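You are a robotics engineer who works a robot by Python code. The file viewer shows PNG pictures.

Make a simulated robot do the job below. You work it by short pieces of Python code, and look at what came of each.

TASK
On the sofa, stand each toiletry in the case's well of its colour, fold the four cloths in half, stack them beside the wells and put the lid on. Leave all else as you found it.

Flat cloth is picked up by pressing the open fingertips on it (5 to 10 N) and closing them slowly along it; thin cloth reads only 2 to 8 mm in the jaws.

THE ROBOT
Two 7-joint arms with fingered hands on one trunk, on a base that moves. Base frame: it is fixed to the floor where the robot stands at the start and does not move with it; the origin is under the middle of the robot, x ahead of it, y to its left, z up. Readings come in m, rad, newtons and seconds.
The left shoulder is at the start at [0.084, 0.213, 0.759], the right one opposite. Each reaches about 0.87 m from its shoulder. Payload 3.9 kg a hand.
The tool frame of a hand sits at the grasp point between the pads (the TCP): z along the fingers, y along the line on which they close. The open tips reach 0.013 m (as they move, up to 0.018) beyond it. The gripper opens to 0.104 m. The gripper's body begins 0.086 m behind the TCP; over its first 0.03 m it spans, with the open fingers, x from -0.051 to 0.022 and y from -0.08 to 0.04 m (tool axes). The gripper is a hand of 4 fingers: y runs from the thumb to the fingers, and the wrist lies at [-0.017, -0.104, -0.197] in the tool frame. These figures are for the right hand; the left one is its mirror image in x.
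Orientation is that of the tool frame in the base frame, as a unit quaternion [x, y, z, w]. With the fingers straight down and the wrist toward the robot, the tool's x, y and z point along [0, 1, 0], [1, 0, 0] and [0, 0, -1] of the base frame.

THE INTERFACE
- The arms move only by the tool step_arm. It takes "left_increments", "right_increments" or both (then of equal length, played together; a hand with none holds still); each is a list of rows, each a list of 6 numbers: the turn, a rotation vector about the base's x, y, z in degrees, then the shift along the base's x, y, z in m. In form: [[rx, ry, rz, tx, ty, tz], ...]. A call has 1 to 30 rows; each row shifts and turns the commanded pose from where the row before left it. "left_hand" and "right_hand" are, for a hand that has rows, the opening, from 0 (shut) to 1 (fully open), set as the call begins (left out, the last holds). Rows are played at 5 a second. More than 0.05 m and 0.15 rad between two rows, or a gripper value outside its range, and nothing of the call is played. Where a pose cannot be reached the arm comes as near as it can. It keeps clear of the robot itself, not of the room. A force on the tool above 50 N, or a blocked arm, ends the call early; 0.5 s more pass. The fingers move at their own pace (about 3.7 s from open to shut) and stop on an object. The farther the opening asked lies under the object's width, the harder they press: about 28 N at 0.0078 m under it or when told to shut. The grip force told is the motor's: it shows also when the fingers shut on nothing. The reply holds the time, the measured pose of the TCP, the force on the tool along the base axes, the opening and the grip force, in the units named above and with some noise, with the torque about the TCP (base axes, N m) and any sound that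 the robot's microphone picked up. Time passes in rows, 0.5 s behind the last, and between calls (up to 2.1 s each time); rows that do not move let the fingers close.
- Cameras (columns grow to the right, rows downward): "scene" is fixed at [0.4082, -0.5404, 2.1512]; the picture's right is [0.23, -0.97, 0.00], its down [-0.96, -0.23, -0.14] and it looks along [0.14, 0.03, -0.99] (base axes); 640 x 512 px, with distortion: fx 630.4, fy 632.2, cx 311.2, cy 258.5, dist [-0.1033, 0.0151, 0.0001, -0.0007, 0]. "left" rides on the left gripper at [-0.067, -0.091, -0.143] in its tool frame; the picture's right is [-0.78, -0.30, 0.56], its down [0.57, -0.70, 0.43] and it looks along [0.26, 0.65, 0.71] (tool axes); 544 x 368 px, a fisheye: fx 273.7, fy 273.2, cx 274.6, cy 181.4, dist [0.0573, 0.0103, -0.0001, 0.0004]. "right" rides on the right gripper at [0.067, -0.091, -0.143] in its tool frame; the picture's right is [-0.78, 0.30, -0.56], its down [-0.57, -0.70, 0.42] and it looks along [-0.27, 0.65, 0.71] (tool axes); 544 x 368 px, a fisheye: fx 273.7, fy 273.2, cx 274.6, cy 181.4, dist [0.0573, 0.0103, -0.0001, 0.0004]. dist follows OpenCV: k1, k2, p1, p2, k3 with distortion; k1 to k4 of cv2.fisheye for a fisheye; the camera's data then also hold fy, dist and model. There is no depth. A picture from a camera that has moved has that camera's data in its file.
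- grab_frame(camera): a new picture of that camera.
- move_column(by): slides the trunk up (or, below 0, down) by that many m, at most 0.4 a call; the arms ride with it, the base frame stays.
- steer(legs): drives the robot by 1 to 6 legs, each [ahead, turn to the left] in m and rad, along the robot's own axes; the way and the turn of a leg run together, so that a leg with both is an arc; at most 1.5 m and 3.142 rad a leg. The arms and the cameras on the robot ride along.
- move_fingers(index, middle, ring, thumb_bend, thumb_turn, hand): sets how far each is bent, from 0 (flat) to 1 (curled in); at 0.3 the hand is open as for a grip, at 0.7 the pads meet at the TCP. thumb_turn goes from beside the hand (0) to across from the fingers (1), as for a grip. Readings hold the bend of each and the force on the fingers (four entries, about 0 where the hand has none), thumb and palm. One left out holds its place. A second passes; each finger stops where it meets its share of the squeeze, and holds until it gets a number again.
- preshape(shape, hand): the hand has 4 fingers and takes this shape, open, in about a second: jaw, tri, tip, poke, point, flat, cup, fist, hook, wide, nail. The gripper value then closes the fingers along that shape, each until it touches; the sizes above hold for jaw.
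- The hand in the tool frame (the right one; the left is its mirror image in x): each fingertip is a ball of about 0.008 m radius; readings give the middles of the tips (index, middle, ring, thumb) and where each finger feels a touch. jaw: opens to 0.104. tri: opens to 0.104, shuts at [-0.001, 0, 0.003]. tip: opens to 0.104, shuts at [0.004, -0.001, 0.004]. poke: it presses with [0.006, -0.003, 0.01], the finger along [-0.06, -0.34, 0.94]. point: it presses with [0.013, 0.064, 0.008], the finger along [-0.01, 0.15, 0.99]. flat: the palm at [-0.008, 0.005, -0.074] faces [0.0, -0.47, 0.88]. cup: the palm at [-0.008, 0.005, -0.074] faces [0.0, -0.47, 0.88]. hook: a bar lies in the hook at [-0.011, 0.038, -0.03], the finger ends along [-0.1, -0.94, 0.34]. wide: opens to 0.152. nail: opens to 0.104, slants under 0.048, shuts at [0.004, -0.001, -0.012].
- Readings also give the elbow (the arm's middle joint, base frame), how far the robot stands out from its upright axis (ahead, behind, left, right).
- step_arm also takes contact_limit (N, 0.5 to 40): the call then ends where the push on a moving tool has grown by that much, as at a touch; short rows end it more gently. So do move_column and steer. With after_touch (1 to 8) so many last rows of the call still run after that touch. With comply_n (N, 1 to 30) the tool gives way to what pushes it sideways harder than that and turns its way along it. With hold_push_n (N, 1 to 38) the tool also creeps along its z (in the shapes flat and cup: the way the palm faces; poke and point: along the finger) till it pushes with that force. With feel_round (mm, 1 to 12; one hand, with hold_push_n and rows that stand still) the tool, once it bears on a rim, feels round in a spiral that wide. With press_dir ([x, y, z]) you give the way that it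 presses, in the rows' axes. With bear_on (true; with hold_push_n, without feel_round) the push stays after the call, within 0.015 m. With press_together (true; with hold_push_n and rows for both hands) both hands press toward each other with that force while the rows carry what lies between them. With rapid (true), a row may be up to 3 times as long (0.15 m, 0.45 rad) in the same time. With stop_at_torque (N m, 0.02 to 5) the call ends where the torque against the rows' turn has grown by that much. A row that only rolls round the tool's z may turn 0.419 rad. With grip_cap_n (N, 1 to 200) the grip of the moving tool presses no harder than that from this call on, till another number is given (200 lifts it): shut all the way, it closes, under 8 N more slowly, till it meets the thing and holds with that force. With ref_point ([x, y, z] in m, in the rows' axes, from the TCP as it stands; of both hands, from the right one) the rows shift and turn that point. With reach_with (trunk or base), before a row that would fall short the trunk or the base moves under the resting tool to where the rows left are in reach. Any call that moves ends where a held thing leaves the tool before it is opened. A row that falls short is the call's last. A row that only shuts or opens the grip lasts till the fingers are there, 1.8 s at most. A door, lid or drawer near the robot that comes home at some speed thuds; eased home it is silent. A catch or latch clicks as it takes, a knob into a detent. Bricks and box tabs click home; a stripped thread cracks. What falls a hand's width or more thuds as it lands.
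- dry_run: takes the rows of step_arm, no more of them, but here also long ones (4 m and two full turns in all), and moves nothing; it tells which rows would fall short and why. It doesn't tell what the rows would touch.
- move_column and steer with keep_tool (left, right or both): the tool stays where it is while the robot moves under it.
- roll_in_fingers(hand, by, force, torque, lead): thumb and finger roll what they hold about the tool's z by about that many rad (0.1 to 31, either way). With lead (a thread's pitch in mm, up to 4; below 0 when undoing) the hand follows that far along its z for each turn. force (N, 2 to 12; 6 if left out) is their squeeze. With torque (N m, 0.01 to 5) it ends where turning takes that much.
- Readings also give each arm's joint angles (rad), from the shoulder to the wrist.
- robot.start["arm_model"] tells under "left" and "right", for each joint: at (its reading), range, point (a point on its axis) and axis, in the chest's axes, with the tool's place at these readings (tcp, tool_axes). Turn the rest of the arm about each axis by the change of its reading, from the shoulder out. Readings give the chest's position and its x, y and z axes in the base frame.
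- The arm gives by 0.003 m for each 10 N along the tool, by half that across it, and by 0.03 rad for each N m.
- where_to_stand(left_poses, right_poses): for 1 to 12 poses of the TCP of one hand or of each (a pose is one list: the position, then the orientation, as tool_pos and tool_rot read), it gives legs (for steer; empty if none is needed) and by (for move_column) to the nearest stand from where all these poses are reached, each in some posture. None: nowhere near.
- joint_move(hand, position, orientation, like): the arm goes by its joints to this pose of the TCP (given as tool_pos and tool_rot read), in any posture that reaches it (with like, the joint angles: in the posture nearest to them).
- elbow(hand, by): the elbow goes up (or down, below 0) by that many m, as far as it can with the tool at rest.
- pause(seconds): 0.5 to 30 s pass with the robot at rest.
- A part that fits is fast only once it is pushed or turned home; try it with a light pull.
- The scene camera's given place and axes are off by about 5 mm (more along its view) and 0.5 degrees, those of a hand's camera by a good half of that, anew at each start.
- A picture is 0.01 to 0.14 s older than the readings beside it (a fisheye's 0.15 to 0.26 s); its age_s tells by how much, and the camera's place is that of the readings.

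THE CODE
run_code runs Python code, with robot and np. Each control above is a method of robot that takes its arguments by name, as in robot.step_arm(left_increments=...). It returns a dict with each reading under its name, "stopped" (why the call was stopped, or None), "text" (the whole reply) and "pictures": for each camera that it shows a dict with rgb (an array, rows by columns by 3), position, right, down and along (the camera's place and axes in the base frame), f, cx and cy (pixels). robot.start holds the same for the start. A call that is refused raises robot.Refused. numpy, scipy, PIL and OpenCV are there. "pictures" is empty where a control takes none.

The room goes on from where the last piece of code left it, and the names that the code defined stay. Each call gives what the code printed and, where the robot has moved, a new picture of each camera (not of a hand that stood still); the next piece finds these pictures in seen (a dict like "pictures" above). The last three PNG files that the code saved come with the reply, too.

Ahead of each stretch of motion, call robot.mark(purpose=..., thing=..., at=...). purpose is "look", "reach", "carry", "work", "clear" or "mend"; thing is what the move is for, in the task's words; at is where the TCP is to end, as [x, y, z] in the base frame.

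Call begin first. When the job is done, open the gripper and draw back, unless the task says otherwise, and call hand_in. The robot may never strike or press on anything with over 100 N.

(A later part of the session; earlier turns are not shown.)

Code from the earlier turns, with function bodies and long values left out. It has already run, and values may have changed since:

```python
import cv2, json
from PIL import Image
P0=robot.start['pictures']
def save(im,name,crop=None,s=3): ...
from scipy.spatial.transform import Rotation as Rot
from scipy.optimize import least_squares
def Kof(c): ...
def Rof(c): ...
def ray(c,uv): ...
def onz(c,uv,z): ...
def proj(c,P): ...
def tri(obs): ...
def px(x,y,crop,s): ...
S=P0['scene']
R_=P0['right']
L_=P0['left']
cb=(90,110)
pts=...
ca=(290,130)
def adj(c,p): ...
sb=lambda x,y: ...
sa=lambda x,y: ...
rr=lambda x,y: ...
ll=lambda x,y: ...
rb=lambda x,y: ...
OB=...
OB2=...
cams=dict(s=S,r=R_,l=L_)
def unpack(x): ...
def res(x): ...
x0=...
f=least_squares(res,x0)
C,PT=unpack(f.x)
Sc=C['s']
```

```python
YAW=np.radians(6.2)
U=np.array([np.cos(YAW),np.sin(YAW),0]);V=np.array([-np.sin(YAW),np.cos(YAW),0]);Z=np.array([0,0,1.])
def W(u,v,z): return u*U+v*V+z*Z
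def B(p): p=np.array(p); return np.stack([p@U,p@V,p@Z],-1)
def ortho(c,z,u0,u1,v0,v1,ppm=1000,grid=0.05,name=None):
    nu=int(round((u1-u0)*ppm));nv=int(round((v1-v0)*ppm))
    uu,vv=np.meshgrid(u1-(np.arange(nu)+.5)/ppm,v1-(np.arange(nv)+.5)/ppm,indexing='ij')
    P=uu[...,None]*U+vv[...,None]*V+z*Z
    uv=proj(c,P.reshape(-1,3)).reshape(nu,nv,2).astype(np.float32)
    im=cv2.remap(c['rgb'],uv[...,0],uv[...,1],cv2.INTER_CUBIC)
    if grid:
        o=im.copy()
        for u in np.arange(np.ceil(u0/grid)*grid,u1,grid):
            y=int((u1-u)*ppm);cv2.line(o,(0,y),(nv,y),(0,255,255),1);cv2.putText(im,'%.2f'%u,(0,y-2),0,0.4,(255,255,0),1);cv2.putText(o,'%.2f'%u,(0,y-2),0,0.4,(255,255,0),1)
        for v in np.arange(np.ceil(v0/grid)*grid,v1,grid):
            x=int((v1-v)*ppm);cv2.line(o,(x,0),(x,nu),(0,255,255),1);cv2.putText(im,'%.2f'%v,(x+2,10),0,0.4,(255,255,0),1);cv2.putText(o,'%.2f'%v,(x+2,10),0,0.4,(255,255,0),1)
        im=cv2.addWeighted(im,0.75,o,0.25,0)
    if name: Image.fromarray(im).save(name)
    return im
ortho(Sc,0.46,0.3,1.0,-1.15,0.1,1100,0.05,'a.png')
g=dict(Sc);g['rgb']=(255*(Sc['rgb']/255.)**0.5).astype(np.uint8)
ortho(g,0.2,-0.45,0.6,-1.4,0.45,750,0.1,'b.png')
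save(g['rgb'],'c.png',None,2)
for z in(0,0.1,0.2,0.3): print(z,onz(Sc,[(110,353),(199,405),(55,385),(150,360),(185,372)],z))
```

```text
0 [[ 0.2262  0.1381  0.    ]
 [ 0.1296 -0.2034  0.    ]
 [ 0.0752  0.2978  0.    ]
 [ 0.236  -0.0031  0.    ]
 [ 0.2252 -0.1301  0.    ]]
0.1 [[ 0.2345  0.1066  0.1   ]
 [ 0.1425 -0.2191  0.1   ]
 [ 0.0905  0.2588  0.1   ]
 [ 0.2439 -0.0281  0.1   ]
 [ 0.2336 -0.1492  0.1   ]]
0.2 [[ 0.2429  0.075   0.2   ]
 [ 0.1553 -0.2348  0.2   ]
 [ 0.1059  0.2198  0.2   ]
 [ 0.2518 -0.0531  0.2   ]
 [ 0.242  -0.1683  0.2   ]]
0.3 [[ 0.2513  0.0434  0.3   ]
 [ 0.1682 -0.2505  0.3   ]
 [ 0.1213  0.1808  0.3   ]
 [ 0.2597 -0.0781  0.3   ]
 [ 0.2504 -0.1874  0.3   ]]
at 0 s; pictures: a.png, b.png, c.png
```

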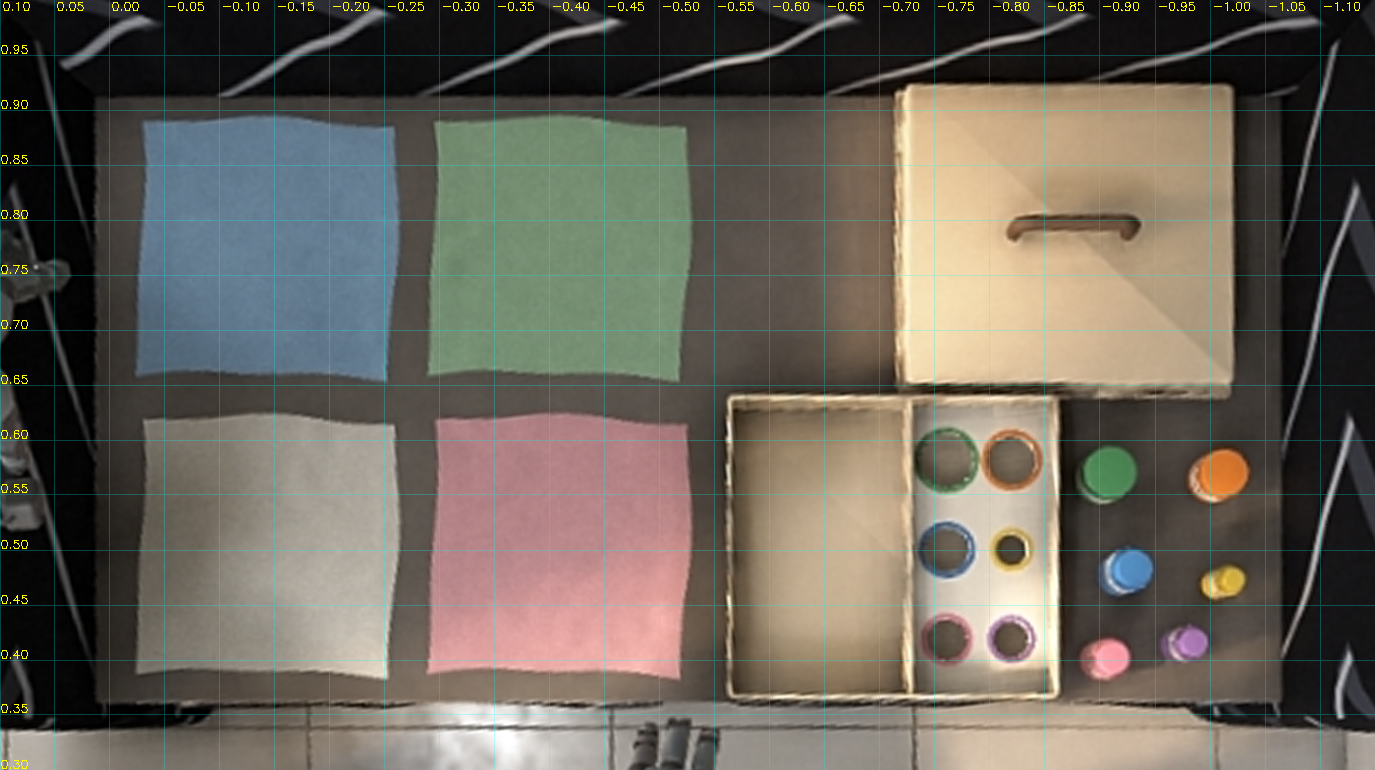

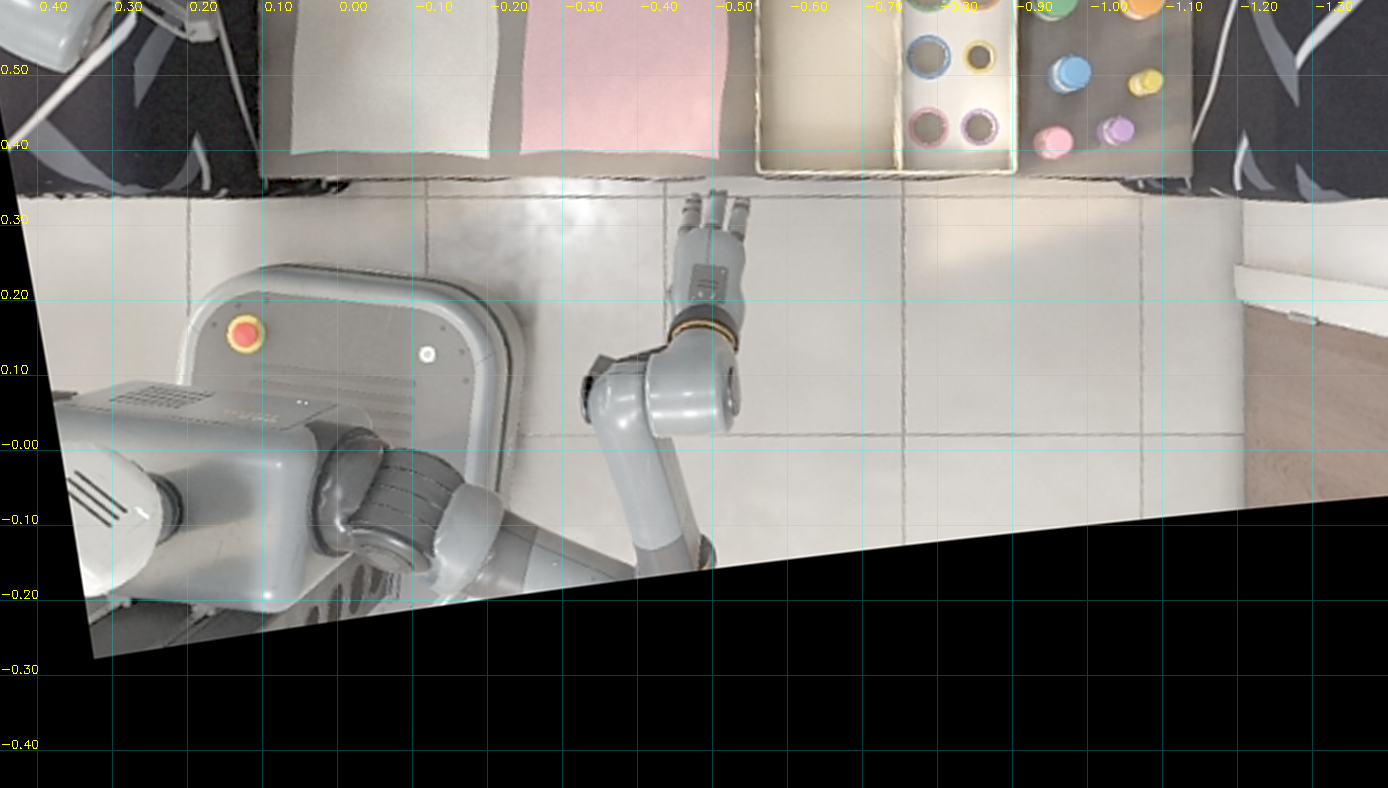

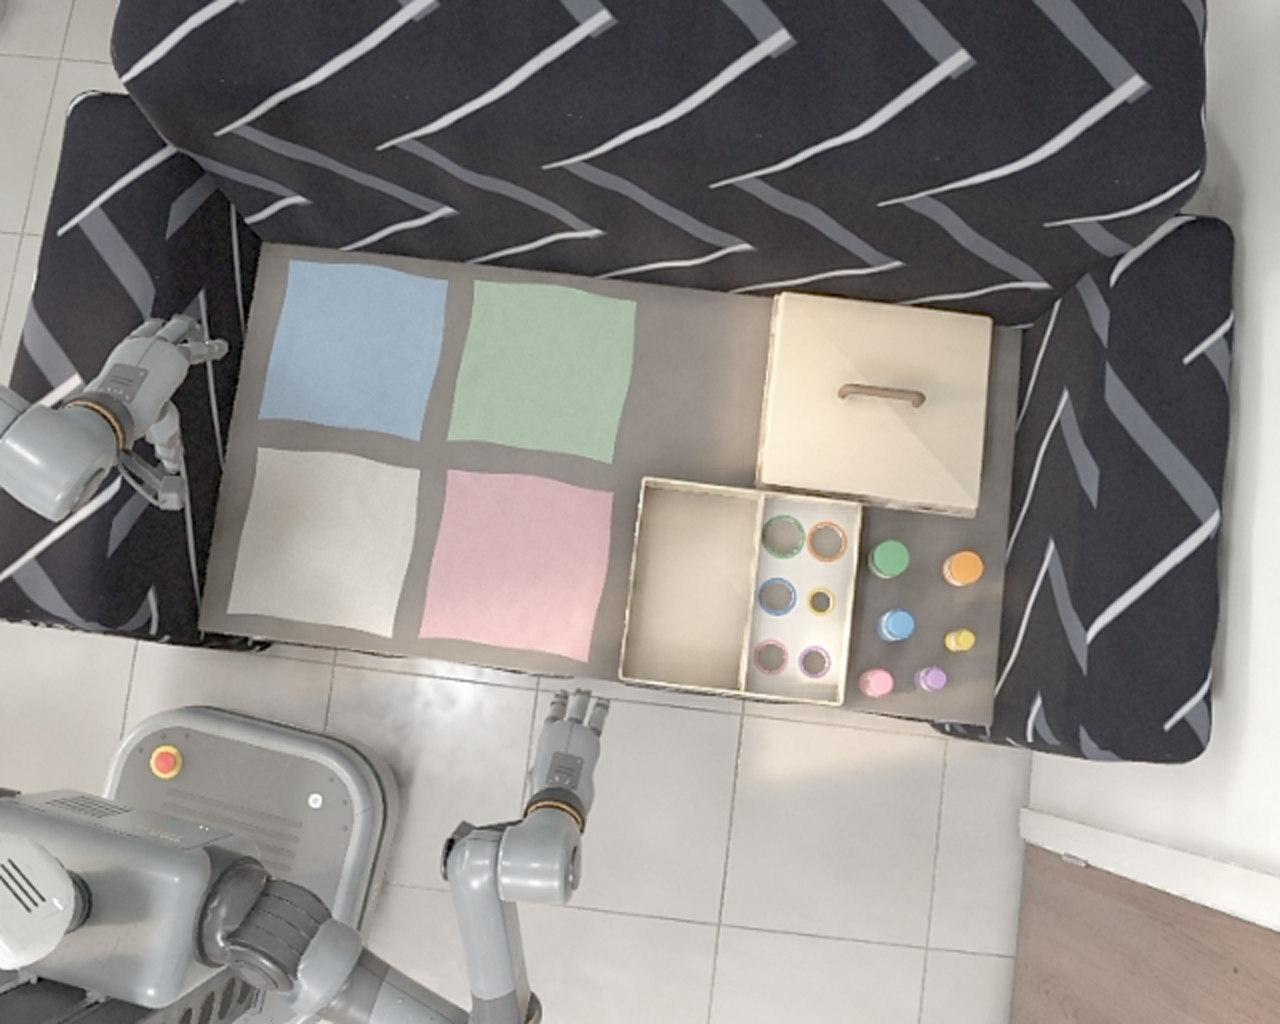

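```python
AM=robot.start['arm_model']
def rodr(a,t):
    K=np.array([[0,-a[2],a[1]],[a[2],0,-a[0]],[-a[1],a[0],0]]);return np.eye(3)+np.sin(t)*K+(1-np.cos(t))*K@K
class Arm:
    def __init__(s,h):
        m=AM[h];s.q0=np.array(m['at']);s.rg=np.array(m['range']);s.pt=np.array(m['point']);s.ax=np.array(m['axis']);s.ax/=np.linalg.norm(s.ax,axis=1,keepdims=True)
        s.tcp=np.array(m['tcp']);s.R=np.array(m['tool_axes']).T
    def fk(s,q):
        Rm=np.eye(3);t=np.zeros(3);ps=[];axs=[]
        for i in range(7):
            ps.append(Rm@s.pt[i]+t);axs.append(Rm@s.ax[i])
            Ri=rodr(s.ax[i],q[i]-s.q0[i]);t=Rm@(s.pt[i]-Ri@s.pt[i])+t;Rm=Rm@Ri
        return Rm@s.tcp+t,Rm@s.R,np.array(ps),np.array(axs)
    def ik(s,p,Rm,q,it=80,mg=0.05):
        q=np.array(q,float);lo=s.rg[:,0]+mg;hi=s.rg[:,1]-mg
        for _ in range(it):
            a,b,ps,axs=s.fk(q);e=np.r_[p-a,0.3*Rot.from_matrix(Rm@b.T).as_rotvec()]
            if np.linalg.norm(e)<3e-4:break
            J=np.r_[np.cross(axs,a-ps).T,0.3*axs.T]
            dq=J.T@np.linalg.solve(J@J.T+4e-4*np.eye(6),e)
            fr=~(((q<=lo)&(dq<0))|((q>=hi)&(dq>0)));J=J*fr
            dq=J.T@np.linalg.solve(J@J.T+4e-4*np.eye(6),e)
            q=np.clip(q+dq*min(1,0.4/np.abs(dq).max()),lo,hi)
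        return q,np.linalg.norm(e)
ARM={h:Arm(h) for h in('left','right')}
Q0=np.array([[0,1,0],[1,0,0],[0,0,-1.]]).T
def rz(d):return Rot.from_euler('z',d,degrees=True).as_matrix()
def ry(d):return Rot.from_euler('y',d,degrees=True).as_matrix()
def rx(d):return Rot.from_euler('x',d,degrees=True).as_matrix()
def oriB(yaw=0,fwd=0,side=0): return rx(side)@ry(-fwd)@rz(yaw)@Q0   # board axes; fwd: fingers point away; side>0: fingers point left
def ori(yaw=0,fwd=0,side=0): return rz(np.degrees(YAW))@oriB(yaw,fwd,side)
rng=np.random.default_rng(0)
def sols(h,pB,RB,stand,n=14):
    u0,v0,hd,zc=stand;A=ARM[h];p=rz(-hd)@(np.array(pB)-[u0,v0,zc]);Rm=rz(-hd)@RB;out=[];best=9
    for i in range(n):
        q,e=A.ik(p,Rm,rng.uniform(A.rg[:,0],A.rg[:,1]),50);best=min(best,e)
        if e<1e-3: out.append((q,rz(hd)@A.fk(q)[2][3]+[u0,v0,zc]))
    return out,best
import time;t=time.time()
for stand in[(0.085,-0.40,0,0.70),(0.085,-0.45,0,0.70)]:
    print(stand)
    for n,h,p,o in[('blue far','left',(0.85,-0.145,0.473),(-80,25)),('blue near','right',(0.70,-0.145,0.473),(80,20)),('green far','left',(0.85,-0.41,0.473),(-80,25)),('green farR','right',(0.85,-0.41,0.473),(80,25)),('green near','right',(0.70,-0.41,0.473),(90,0)),
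      ('grey far','left',(0.58,-0.145,0.473),(-90,0)),('grey near','right',(0.425,-0.145,0.473),(90,0)),('case far','left',(0.58,-0.68,0.49),(-80,25)),('case far0','left',(0.58,-0.68,0.49),(-90,0)),('case near','right',(0.425,-0.68,0.49),(90,0)),('case near t','right',(0.425,-0.68,0.49),(80,20)),
      ('orange','right',(0.565,-1.0,0.49),(0,0)),('lid','right',(0.785,-0.86,0.53),(0,0)),('lid15','right',(0.785,-0.86,0.53),(0,15))]:
        s,b=sols(h,p,oriB(*o),stand);print(n,len(s),round(b,4),*(max(s,key=lambda a:a[1][2]) if s else ()))
print(time.time()-t)
```

```text
(0.085, -0.4, 0, 0.7)
blue far 11 0.0 [ 1.7447  0.7064 -2.4024  0.672  -2.8123 -0.9125 -1.9896] [ 0.4484 -0.1     0.7759]
blue near 5 0.0 [ 2.0393  0.0513 -2.3614  1.0461  0.3459  0.2428  1.7289] [ 0.4282 -0.4955  0.8023]
green far 7 0.0 [ 1.8961  0.2706 -2.4172  0.7202 -2.8123 -0.5867 -1.6342] [ 0.4549 -0.2328  0.7855]
green farR 10 0.0 [ 1.9057  0.2969 -2.4694  0.7381 -2.7232 -0.609  -1.7053] [ 0.455  -0.5746  0.7903]
green near 6 0.0 [ 2.0986  0.4144 -2.4708  1.132  -2.7581 -0.89   -1.5702] [ 0.4344 -0.5906  0.854 ]
grey far 10 0.0 [-1.0802  2.4335  0.8638  1.6874  2.8122 -0.9516 -1.5063] [0.2988 0.023  0.8407]
grey near 8 0.0 [ 2.7202 -0.0652 -2.1697  1.5553 -2.1553 -0.4159 -1.4223] [ 0.2854 -0.4221  0.9216]
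case far 5 0.0 [ 2.2152  0.1582 -2.1178  1.6087  0.6452 -0.2602  1.401 ] [ 0.4066 -0.2962  0.8624]
case far0 5 0.0 [ 1.5343  0.146  -1.2579  1.2885  1.5974 -0.9313 -0.1825] [ 0.457  -0.2515  0.6965]
case near 6 0.0 [ 1.4558  2.1035 -1.8763  2.1826 -0.7573  1.0353  1.5014] [ 0.1354 -0.8939  0.7985]
case near t 2 0.0 [ 1.1573  2.4101 -1.8048  2.4597 -0.5375  0.6052  1.0711] [ 0.0577 -0.8577  0.8311]
orange 10 0.0 [2.1397 0.8174 2.453  1.7451 1.6556 0.9484 1.0393] [ 0.3884 -0.7331  0.8836]
lid 8 0.0 [ 1.9049  1.2865 -2.2656  1.307   2.0811 -0.5443  0.164 ] [ 0.3493 -0.8212  0.8326]
lid15 8 0.0 [1.9574 0.2847 2.5141 1.5344 2.2272 0.9306 1.3176] [ 0.4511 -0.6013  0.814 ]
(0.085, -0.45, 0, 0.7)
blue far 9 0.0 [ 1.6481  0.7098 -2.3886  0.4798 -2.8123 -1.0563 -2.0141] [ 0.4497 -0.141   0.7491]
blue near 6 0.0001 [ 2.0093 -0.1678 -2.5156  0.7443  0.4411  0.3766  1.8451] [ 0.4103 -0.4998  0.7656]
green far 9 0.0 [ 1.9134  0.346  -2.5111  0.7704 -2.6524 -0.6356 -1.7849] [ 0.4552 -0.2611  0.7963]
green farR 9 0.0 [ 1.8927  0.1668 -2.4974  0.6242 -2.7307 -0.608  -1.5976] [ 0.4516 -0.5913  0.7738]
green near 4 0.0 [ 1.2056  0.5531 -0.9444  1.3616  1.6512 -1.2129 -0.6647] [ 0.4475 -0.7412  0.6453]
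grey far 7 0.0 [-0.9445  2.5156  0.2524  1.5695  0.1022  1.0336  1.0153] [ 0.3008 -0.037   0.8533]
grey near 7 0.0 [ 2.4431  0.0195 -1.8927  1.619   2.7206 -0.1745 -0.2529] [ 0.3489 -0.5003  0.8949]
case far 9 0.0001 [ 2.5968 -0.0072 -2.2083  1.564  -2.671   0.0585 -1.1623] [ 0.3198 -0.4085  0.9144]
case far0 7 0.0 [ 2.3654  0.0045 -2.2864  1.1721 -2.6471 -0.629  -1.2062] [ 0.3724 -0.3911  0.8735]
case near 7 0.0 [ 0.2702  2.1677 -0.3261  2.4535  2.6563 -0.8034 -1.291 ] [ 0.1675 -0.9158  0.8602]
case near t 2 0.0 [ 1.9057  2.4368 -2.3638  2.4633 -1.1351  0.736   1.6297] [ 0.0514 -0.928   0.7394]
orange 9 0.0 [-0.4006  2.5156 -0.5976  1.8586  0.932   0.3663  1.3352] [ 0.2322 -0.862   0.905 ]
lid 7 0.0 [ 2.012   1.2426 -2.3805  1.4476  1.9577 -0.4764  0.3949] [ 0.3513 -0.8585  0.8513]
lid15 6 0.0 [ 1.9111  1.4571 -2.3747  1.6522  0.857  -0.2052  1.2967] [ 0.3088 -0.9025  0.826 ]
2.7122418880462646
at 0 s; pictures: none, as the robot has not moved
```

```python
def show(r,keys=None):
    print(r['text'] if keys is None else {k:r.get(k) for k in keys})
robot.mark(purpose='reach',thing='toiletries',at=list(W(0.40,-0.885,0.68)))
r=robot.steer(legs=[[0,-1.461],[0.365,0],[0.063,1.571]])
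show(r)
x,y,h=r['robot x, y, heading'];print(B([x,y,0]),np.degrees(h-YAW))
```

```text
time: 9.6
left_tool_pos: [0.6628, -0.4019, 0.9791]
left_tool_rot: [0.671, 0.741, 0.003, -0.003]
left_force: [0.2, -0.1, 0.3]
left_ft_torque: [0.02, 0.04, -0.01]
left_finger_gap: 0.1037
left_gripper_force: 0.0
left_shape: jaw
left_bend: [0.3, 0.3, 0.3, 0.3, 0.98]
left_finger forces: [0.0, 0.0, 0.0, 0.1, 0.1, 0.0]
left_fingertips: [[-0.0124, 0.0591, 0.0031], [0.0109, 0.0604, 0.0046], [0.0342, 0.06, 0.0009], [-0.0001, -0.0599, 0.0011]]
left_joint angles: [2.388, 0.33, -1.278, 0.274, -1.587, 1.733, -2.684]
left_elbow: [0.3429, -0.2387, 0.961]
right_tool_pos: [0.4596, -0.8366, 0.6816]
right_tool_rot: [0.669, 0.743, 0.002, -0.004]
right_force: [0.1, -0.1, -0.3]
right_ft_torque: [0.02, 0.0, 0.01]
right_finger_gap: 0.1037
right_gripper_force: 0.1
right_shape: jaw
right_bend: [0.3, 0.3, 0.3, 0.3, 0.98]
right_finger forces: [0.0, 0.0, 0.0, 0.0, 0.0, 0.0]
right_fingertips: [[0.0113, 0.0586, 0.0029], [-0.0111, 0.0596, 0.0039], [-0.035, 0.06, 0.0], [0.0003, -0.0595, 0.0006]]
right_joint angles: [-0.661, 1.098, 1.295, 2.356, 1.625, -1.611, 0.23]
right_elbow: [0.0851, -0.8809, 0.655]
trunk travel left (down, up): [-0.178, 0.762]
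robot x, y, heading: [0.0813, -0.395, 0.099]
stands out: [0.66, 0.24, 0.29, 0.54]
chest position: [0.0824, -0.3964, 0.7251]
chest axes: [[0.9945, 0.1051, -0.0002], [-0.1051, 0.9945, 0.0002], [0.0003, -0.0002, 1.0]]
[ 0.0382 -0.4015  0.    ] -0.5277178282048498
at 10 s; pictures: scene, right, left
```

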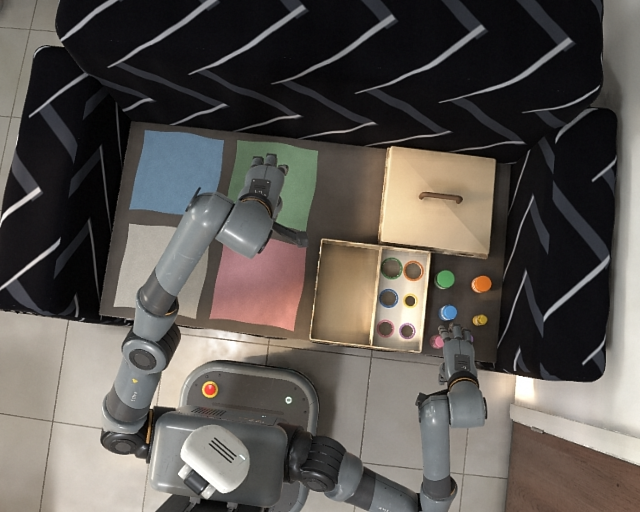

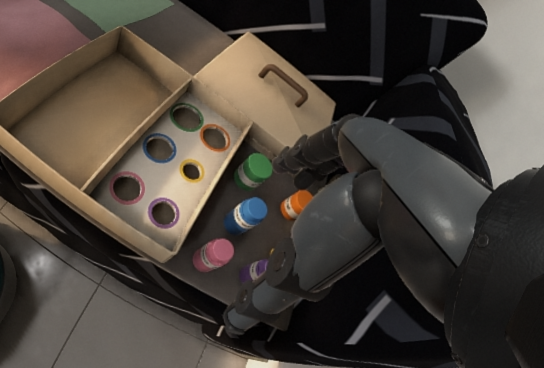

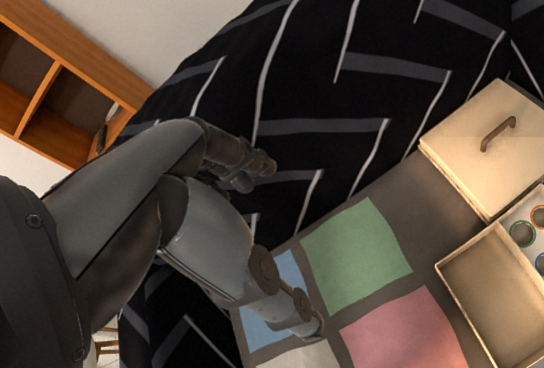

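```python
P1=dict(seen)
r=robot.steer(legs=[[0.045,0.009]])
show(r,['stopped','robot x, y, heading','chest position','right_tool_pos','right_tool_rot'])
print(B(r['chest position']))
P2={c:robot.grab_frame(camera=c)['pictures'][c] for c in('scene','right','left')}
save(P1['right']['rgb'],'a.png',(80,80,330,300),5)
save(P2['right']['rgb'],'b.png',(80,90,330,330),5)
```

```text
{'stopped': None, 'robot x, y, heading': [0.1286, -0.3913, 0.115], 'chest position': [0.1265, -0.3912, 0.725], 'right_tool_pos': [0.508, -0.8277, 0.6816], 'right_tool_rot': [0.666, 0.746, 0.002, -0.004]}
[ 0.0835 -0.4026  0.725 ]
at 11 s; pictures: scene, right, left, a.png, b.png
```

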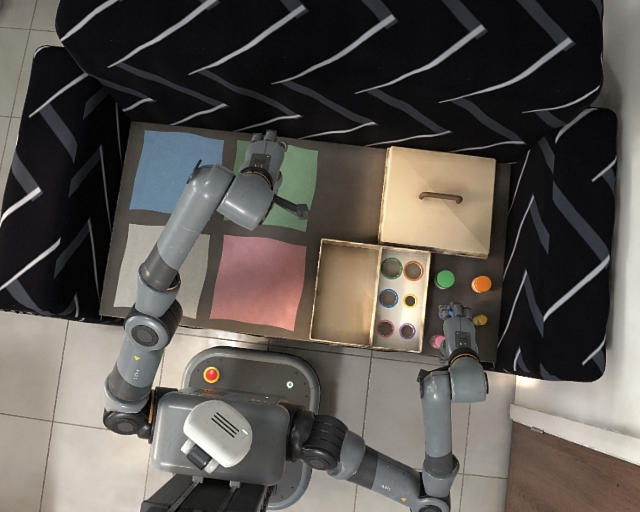

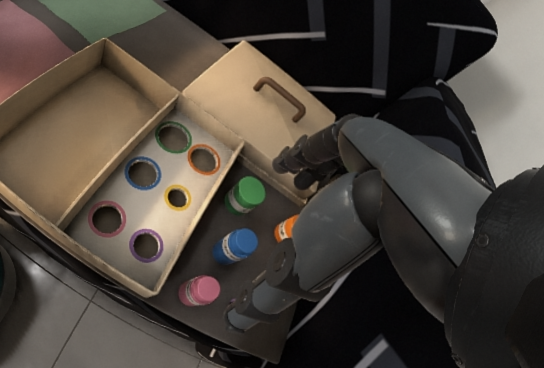

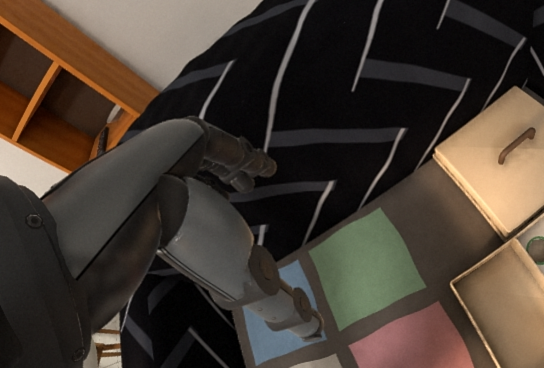

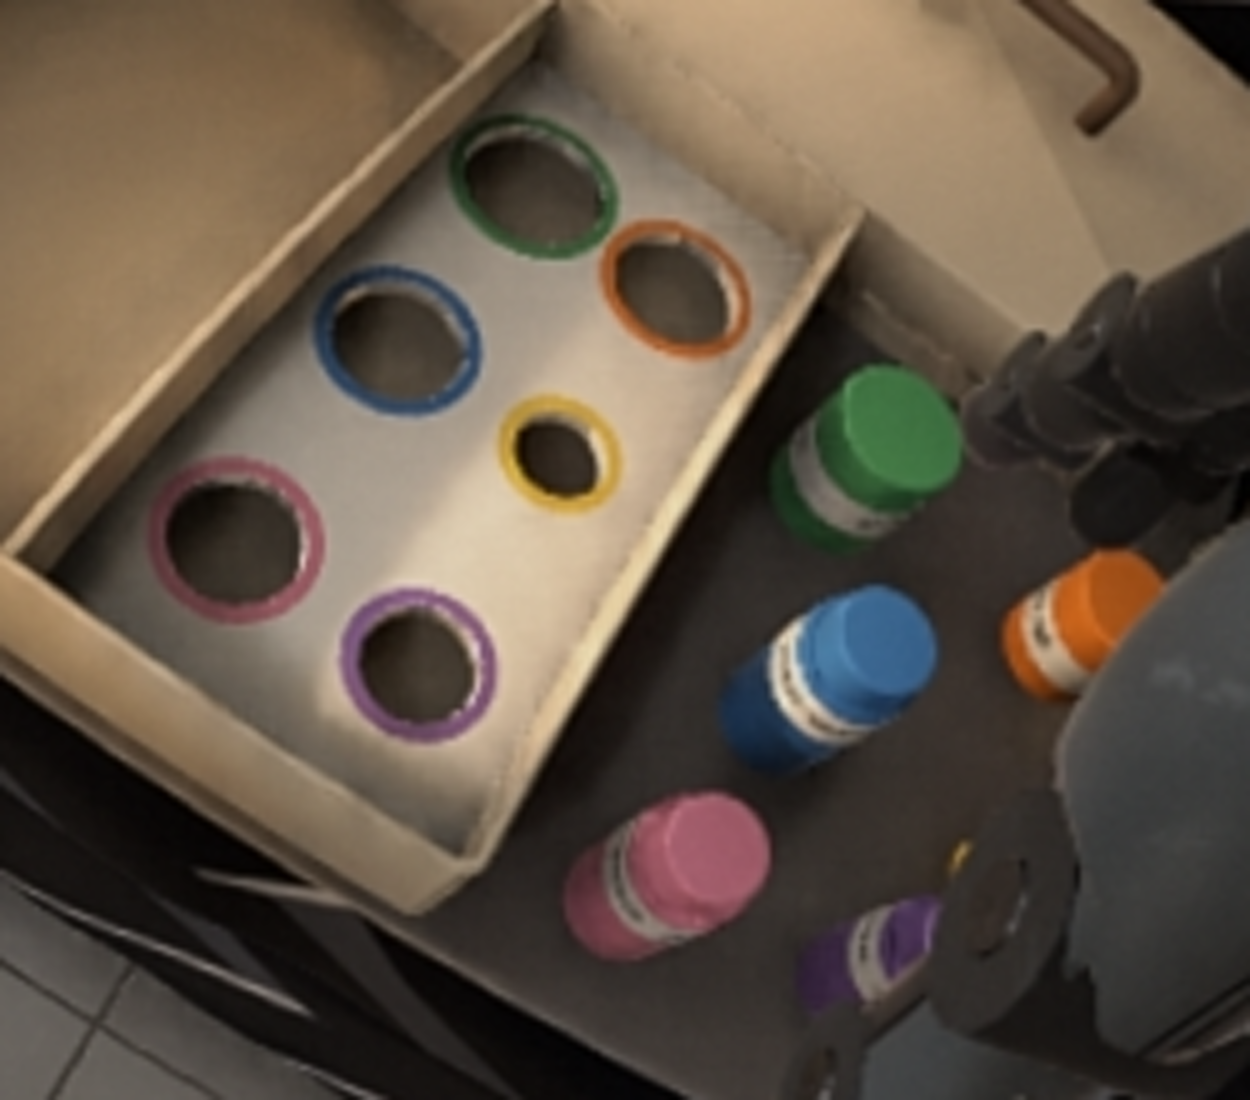

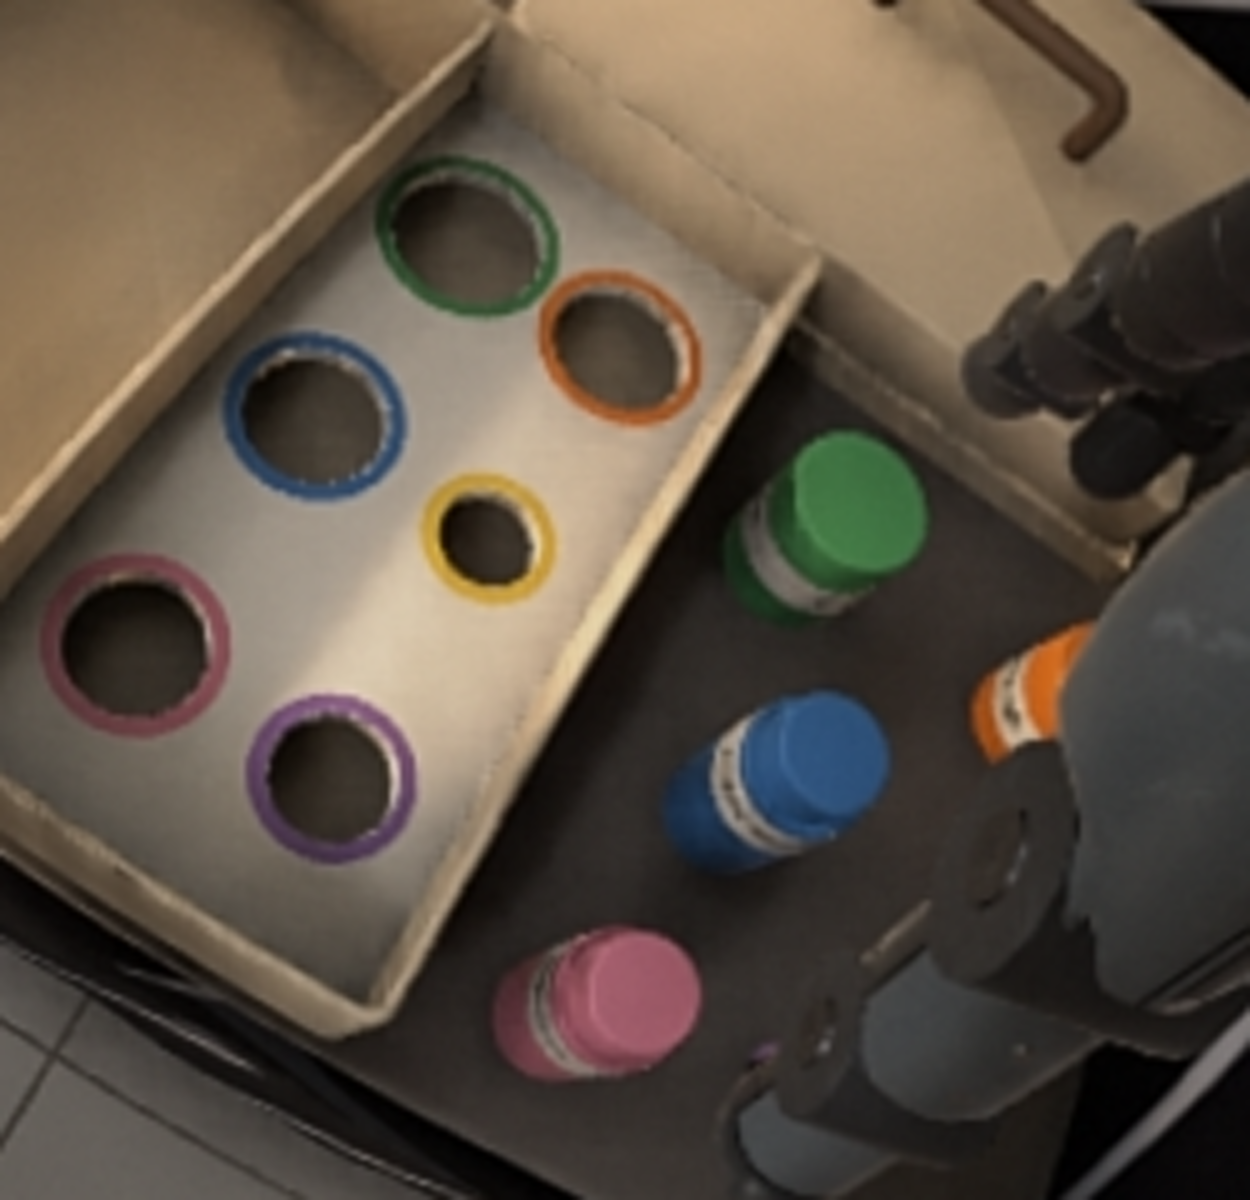

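```python
def avg(cam,n=5):
    fs=[robot.grab_frame(camera=cam)['pictures'][cam] for _ in range(n)]
    c=dict(fs[0]);c['rgb']=np.mean([f['rgb'] for f in fs],0).round().astype(np.uint8)
    for k in('position','right','down','along'):c[k]=np.mean([f[k] for f in fs],0)
    return c
R2=avg('right');S2=avg('scene');L2=avg('left')
print(R2['position'],P2['right']['position'])
rr_=robot.grab_frame(camera='right');print(rr_.keys())
Rt=Rot.from_quat(r['right_tool_rot']).as_matrix();pt=np.array(r['right_tool_pos'])
print('cam in tool',Rt.T@(R2['position']-pt),Rof(R2)@Rt)
tips=pt+np.array(r['right_fingertips'])@Rt.T
def circ3(c,X,rad,n=40):
    d=X-np.array(c['position']);d/=np.linalg.norm(d);a=np.cross(d,[0.1,0.2,1]);a/=np.linalg.norm(a);b=np.cross(d,a);t=np.linspace(0,2*np.pi,n)
    return X+rad*(np.cos(t)[:,None]*a+np.sin(t)[:,None]*b)
def hcirc(X,rad,n=40):
    t=np.linspace(0,2*np.pi,n);return np.array(X)+rad*np.c_[np.cos(t),np.sin(t),0*t]
def overlay(c,lines,name,crop=None,s=4,gam=0.7,col=(0,255,255)):
    im=(255*(c['rgb']/255.)**gam).astype(np.uint8)
    if crop is None: crop=(0,0,im.shape[1],im.shape[0])
    x0,y0,x1,y1=crop;im=cv2.resize(im[y0:y1,x0:x1],None,fx=s,fy=s,interpolation=cv2.INTER_CUBIC)
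    for l in lines:
        uv=(proj(c,l).reshape(-1,2)-[x0,y0]+.5)*s-.5
        cv2.polylines(im,[(uv*16).astype(np.int32)],False,col,1,cv2.LINE_AA,4)
    Image.fromarray(im).save(name)
overlay(R2,[circ3(R2,t,0.008) for t in tips],'a.png',(200,120,350,350),6,0.5)
save(S2['rgb'],'b.png',(365,235,505,365),9)
```

```text
[ 0.4095 -0.7724  0.8252] [ 0.4095 -0.7724  0.8252]
dict_keys(['stopped', 'text', 'taken', 'pictures'])
cam in tool [ 0.0673 -0.092  -0.1428] [[-0.7762  0.2951 -0.5573]
 [-0.5723 -0.7006  0.4262]
 [-0.2646  0.6497  0.7126]]
at 11 s; pictures: a.png, b.png
```

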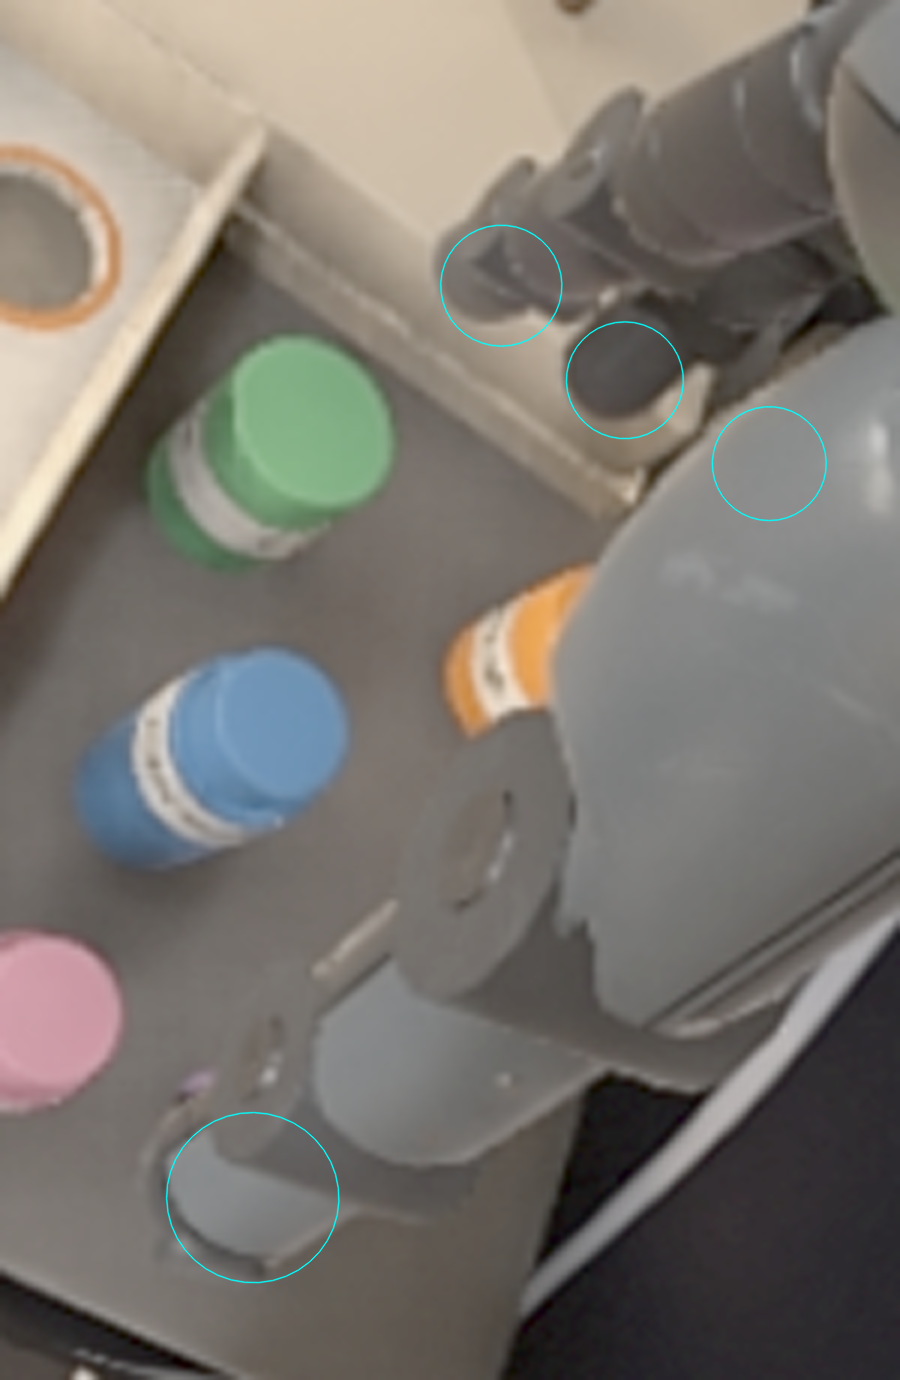

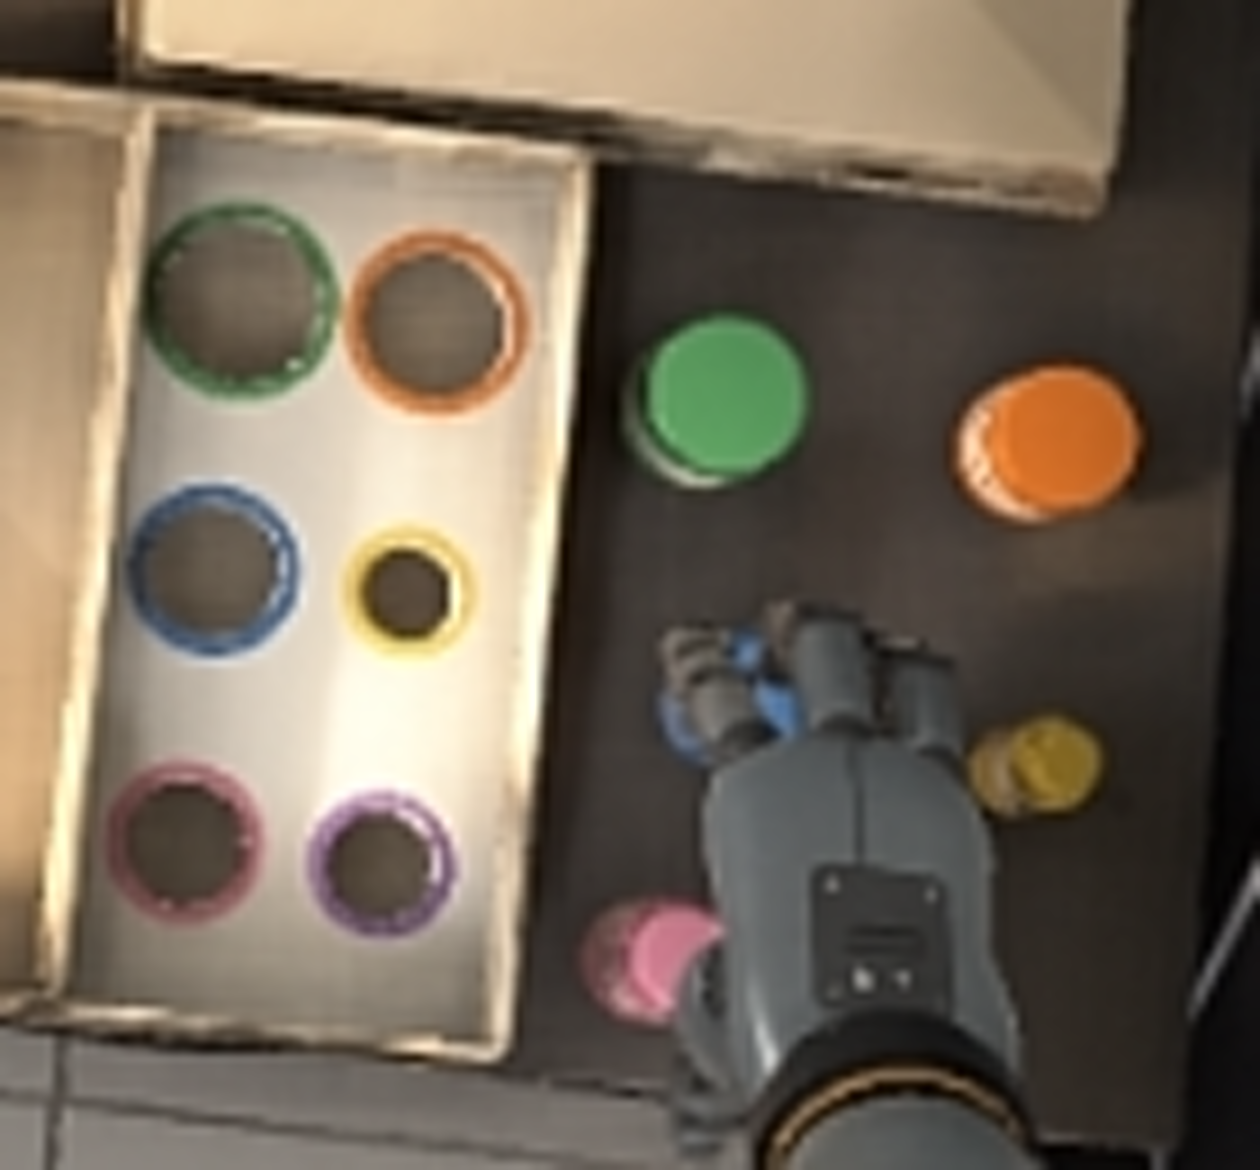

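```python
def adjm(c,p,w=None):
    # mounting error p in camera axes, optional pose error w in base axes
    d=dict(c);Rc=Rof(c);Rn=Rot.from_rotvec(p[:3]).as_matrix().T@Rc
    d['position']=np.array(c['position'])+Rc.T@p[3:6];d['right'],d['down'],d['along']=Rn
    return adj(d,w) if w is not None else d
r1=lambda x,y:px(x,y,(80,80),5); r2=lambda x,y:px(x,y,(80,90),5); s9=lambda x,y:px(x,y,(365,235),9); t6=lambda x,y:px(x,y,(200,120),6)
WELL={'wgreen':dict(s=s9(241,301),r1=r1(534,186),r2=r2(467,237)),'worange':dict(s=s9(437,322),r1=r1(675.5,290),r2=r2(620,348)),
'wblue':dict(s=s9(213,570),r1=r1(398,341),r2=r2(315,416.5)),'wyellow':dict(s=s9(409,592),r1=r1(560.5,454.5),r2=r2(488.5,539)),
'wpink':dict(s=s9(185,842),r1=r1(236.5,540),r2=r2(135.5,645)),'wpurple':dict(s=s9(382,864),r1=r1(418,665.5),r2=r2(331.5,778.5))}
FREE={k:dict(v) for k,v in OB2.items()}
FREE['caseNR'].update(r1=r1(478,868),r2=r2(388,1015))
FREE['caseFR']=dict(s=s9(596,150),r1=r1(866,207),r2=r2(822,255))
FREE['tgreen']=dict(s=s9(727,394),r1=r1(901,427),r2=r2(861,503))
FREE['tblue']=dict(s=sa(801,909),r1=r1(884,641),r2=r2(833.5,754.5))
FREE['tpink']=dict(s=sa(753,1055),r1=r1(716.5,849.5),r2=r2(644,990.5))
FREE['torange']=dict(s=s9(1066,436),r1=r1(1117,603))
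FREE['hfootR']=dict(s=sa(843,358),r1=r1(1090,124),r2=r2(1078,148))
IM=dict(s=S,r=R_,l=L_,r1=P1['right'],r2=R2)
tipobs=[(tips[0],t6(492,264)),(tips[1],t6(618,362)),(tips[3],t6(230,1180))]
def unpack(x):
    C={'s':adj(S,x[:6]),'l':adjm(L_,x[12:18]),'r':adjm(R_,x[6:12],x[18:24]),'r1':adjm(IM['r1'],x[6:12],x[24:30]),'r2':adjm(R2,x[6:12])}
    h=x[30];hw=x[31];pts={};i=32
    for k in OB: pts[k]=np.r_[x[i:i+2],h-(0.002 if 'board' in k else 0)];i+=2
    for k in WELL: pts[k]=np.r_[x[i:i+2],hw];i+=2
    for k in FREE: pts[k]=x[i:i+3];i+=3
    return C,pts
ALL={**OB,**WELL,**FREE}
def res(x):
    C,pts=unpack(x);r=[]
    for k,o in ALL.items():
        for c,uv in o.items(): r+=list((proj(C[c],pts[k])-uv)/(0.25 if k[0]=='w' else 0.4 if k not in('torange','hfootR') else 1))
    for X,uv in tipobs: r+=list((proj(C['r2'],X)-uv)/1.0)
    r+=list(x[0:3]/0.008)+list(x[3:6]/0.006)
    r+=list(x[6:9]/0.005)+list(x[9:12]/0.003)+list(x[12:15]/0.008)+list(x[15:18]/0.005)
    r+=list(x[18:21]/0.001)+list(x[21:24]/0.001)+list(x[24:27]/0.0007)+list(x[27:30]/0.0005)
    zs=[pts[k][2] for k in('caseFL','caseNL','caseNR','caseFR')];r+=list((np.array(zs)-np.mean(zs))/0.0005)
    return np.array(r)
x0=np.r_[np.zeros(30),0.46,0.49,np.concatenate([onz(S,o['s'],0.46)[:2] for o in {**OB,**WELL}.values()]),np.concatenate([onz(S,o['s'],0.52) for o in FREE.values()])]
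f=least_squares(res,x0,loss='soft_l1');C,PT=unpack(f.x);print(f.cost,f.x[:30].reshape(5,6),f.x[30:32])
for k,v in PT.items():print(k,B(v),[tuple(np.round(proj(C[c],v)-uv,1).tolist()) for c,uv in ALL[k].items()])
print([proj(C['r2'],X)-uv for X,uv in tipobs])
SADJ=f.x[:6].copy();RADJ=f.x[6:12].copy();LADJ=f.x[12:18].copy()
```

```text
34.74444690672619 [[ 0.0048  0.0037  0.0001  0.0005 -0.0013 -0.0055]
 [-0.0012  0.0042 -0.0112  0.0003  0.0022  0.0011]
 [-0.0018  0.0004 -0.0123  0.0028 -0.0004  0.007 ]
 [-0.     -0.      0.0008  0.0003  0.0006  0.0001]
 [-0.0003  0.0003 -0.0003 -0.0006 -0.0005 -0.0001]] [0.4592 0.4825]
pinkFL [ 0.6184 -0.2978  0.4592] [(-0.0, -0.0), (-0.0, -0.1), (0.1, -0.0)]
pinkFR [ 0.6154 -0.5259  0.4592] [(-0.1, 0.0), (0.0, -0.1), (0.1, -0.1)]
pinkNR [ 0.3845 -0.5206  0.4592] [(-0.3, -0.3), (0.1, 0.2)]
pinkNL [ 0.3876 -0.2926  0.4592] [(0.3, 0.2), (-0.3, -0.3), (0.1, -0.2)]
greyFR [ 0.6134 -0.2608  0.4592] [(0.2, -0.1), (0.1, -0.0), (-0.0, 0.5)]
greyNR [ 0.3825 -0.2565  0.4592] [(0.1, -0.0), (0.1, 0.1), (-0.2, 0.2)]
greyFL [ 0.616  -0.0335  0.4592] [(0.0, 0.1), (-0.1, -0.0)]
greenNL [ 0.6586 -0.291   0.4592] [(0.1, 0.0), (-0.4, -0.5), (0.4, -0.4)]
greenNR [ 0.6539 -0.5177  0.4592] [(-0.5, -0.1), (0.4, 0.5), (-0.2, 0.1)]
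greenFR [ 0.8853 -0.5231  0.4592] [(-0.1, -0.4), (0.1, 0.4), (0.1, 0.2)]
greenFL [ 0.888  -0.2954  0.4592] [(0.1, 0.1), (-0.4, -0.3), (0.1, -0.5)]
blueNR [ 0.6533 -0.254   0.4592] [(0.1, -0.1), (0.1, 0.3), (-0.2, 0.2)]
blueFR [ 0.8825 -0.2583  0.4592] [(0.1, 0.0), (0.2, 0.2), (-0.3, 0.3)]
blueFL [ 0.8867 -0.0309  0.4592] [(-0.2, 0.0), (0.1, -0.2)]
blueNL [ 0.6562 -0.0261  0.4592] [(-0.1, -0.0), (0.1, -0.0)]
boardNR [ 0.3672 -1.0676  0.4572] [(0.1, 0.9), (-0.1, -0.7)]
boardFL [0.9086 0.0139 0.4572] [(-0.0, 0.0), (0.0, -0.0)]
wgreen [ 0.5809 -0.7585  0.4825] [(-0.1, -0.0), (-0.0, 0.1), (0.0, -0.0)]
worange [ 0.5815 -0.8167  0.4825] [(-0.2, 0.1), (0.2, 0.0), (0.0, -0.0)]
wblue [ 0.501  -0.7593  0.4825] [(0.0, -0.0), (0.0, -0.0), (-0.1, 0.0)]
wyellow [ 0.5017 -0.8175  0.4825] [(0.0, -0.0), (-0.1, 0.1), (0.1, -0.1)]
wpink [ 0.4209 -0.7602  0.4825] [(0.1, 0.0), (-0.2, -0.0), (0.1, -0.0)]
wpurple [ 0.4213 -0.8181  0.4825] [(-0.0, 0.1), (-0.0, -0.0), (0.1, -0.0)]
caseFL [ 0.6309 -0.5645  0.5178] [(0.2, 0.0), (-0.2, -0.0), (-0.0, -0.0)]
caseNL [ 0.3678 -0.5679  0.518 ] [(0.8, -0.4), (-0.4, 0.1)]
caseNR [ 0.3723 -0.8543  0.5176] [(-0.1, -1.1), (0.6, -0.7), (0.1, -0.0), (-0.3, 0.6)]
lidFL [ 0.9083 -0.7197  0.5066] [(-0.1, 0.0), (0.1, 0.1), (-0.1, -0.0)]
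lidFR [ 0.91   -1.0079  0.503 ] [(0.0, 0.2), (-0.2, -0.1)]
caseFR [ 0.6322 -0.8509  0.5177] [(-0.9, 0.1), (-0.1, -0.1), (0.5, 0.1)]
tgreen [ 0.5678 -0.9002  0.5088] [(0.1, 0.1), (0.2, 0.2), (-0.2, -0.3)]
tblue [ 0.4813 -0.9174  0.5288] [(0.5, 0.2), (0.1, 0.1), (-0.3, -0.3)]
tpink [ 0.4049 -0.9008  0.5255] [(0.5, -0.0), (-0.1, -0.2), (-0.1, 0.1)]
torange [ 0.5698 -0.9997  0.5006] [(-1.0, -0.4), (0.4, 0.4)]
hfootR [ 0.7776 -0.9138  0.5102] [(-0.2, -0.1), (0.5, 0.1), (-0.3, 0.0)]
[array([0.1132, 0.46  ]), array([-0.3614,  0.2932]), array([ 0.1664, -0.4121])]
at 11 s; pictures: none, as the robot has not moved
```

```python
ZB=0.458
def cam(c,h='right'): return adj(c,SADJ) if h=='scene' else adjm(c,RADJ if h=='right' else LADJ)
Sc=cam(S,'scene');S2c=cam(S2,'scene')
TO={'green':[*B(PT['tgreen'])[:2],0.509,0.021,0.021],'blue':[*B(PT['tblue'])[:2],0.528,0.018,0.016],'pink':[*B(PT['tpink'])[:2],0.525,0.016,0.014],
'orange':[*B(onz(Sc,s9(1066,436),0.506))[:2],0.506,0.02,0.02],'yellow':[*B(onz(Sc,sa(965,946),0.522))[:2],0.522,0.011,0.009],'purple':[*B(onz(Sc,sa(889,1046),0.526))[:2],0.526,0.014,0.012]}
WR={'green':0.0235,'orange':0.0225,'blue':0.0205,'yellow':0.0135,'pink':0.0185,'purple':0.0165}
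def tlines(names=None):
    L=[]
    for k,(u,v,z,rb_,rc) in TO.items():
        if names is None or k in names: L+=[hcirc(W(u,v,z),rc),hcirc(W(u,v,ZB),rb_)]
    return L
def wlines(): return [hcirc(PT['w'+k],WR[k]) for k in WR]
for k,v in TO.items():print(k,np.array(v))
overlay(C['r1'],tlines()+wlines(),'a.png',(100,95,330,300),6)
overlay(C['r2'],tlines()+wlines(),'b.png',(80,110,320,320),6)
overlay(Sc,tlines()+wlines(),'c.png',(370,250,500,355),10)
```

```text
green [ 0.5678 -0.9002  0.509   0.021   0.021 ]
blue [ 0.4813 -0.9174  0.528   0.018   0.016 ]
pink [ 0.4049 -0.9008  0.525   0.016   0.014 ]
orange [ 0.5684 -1.0011  0.506   0.02    0.02  ]
yellow [ 0.4737 -1.0045  0.522   0.011   0.009 ]
purple [ 0.4177 -0.9691  0.526   0.014   0.012 ]
at 11 s; pictures: a.png, b.png, c.png
```

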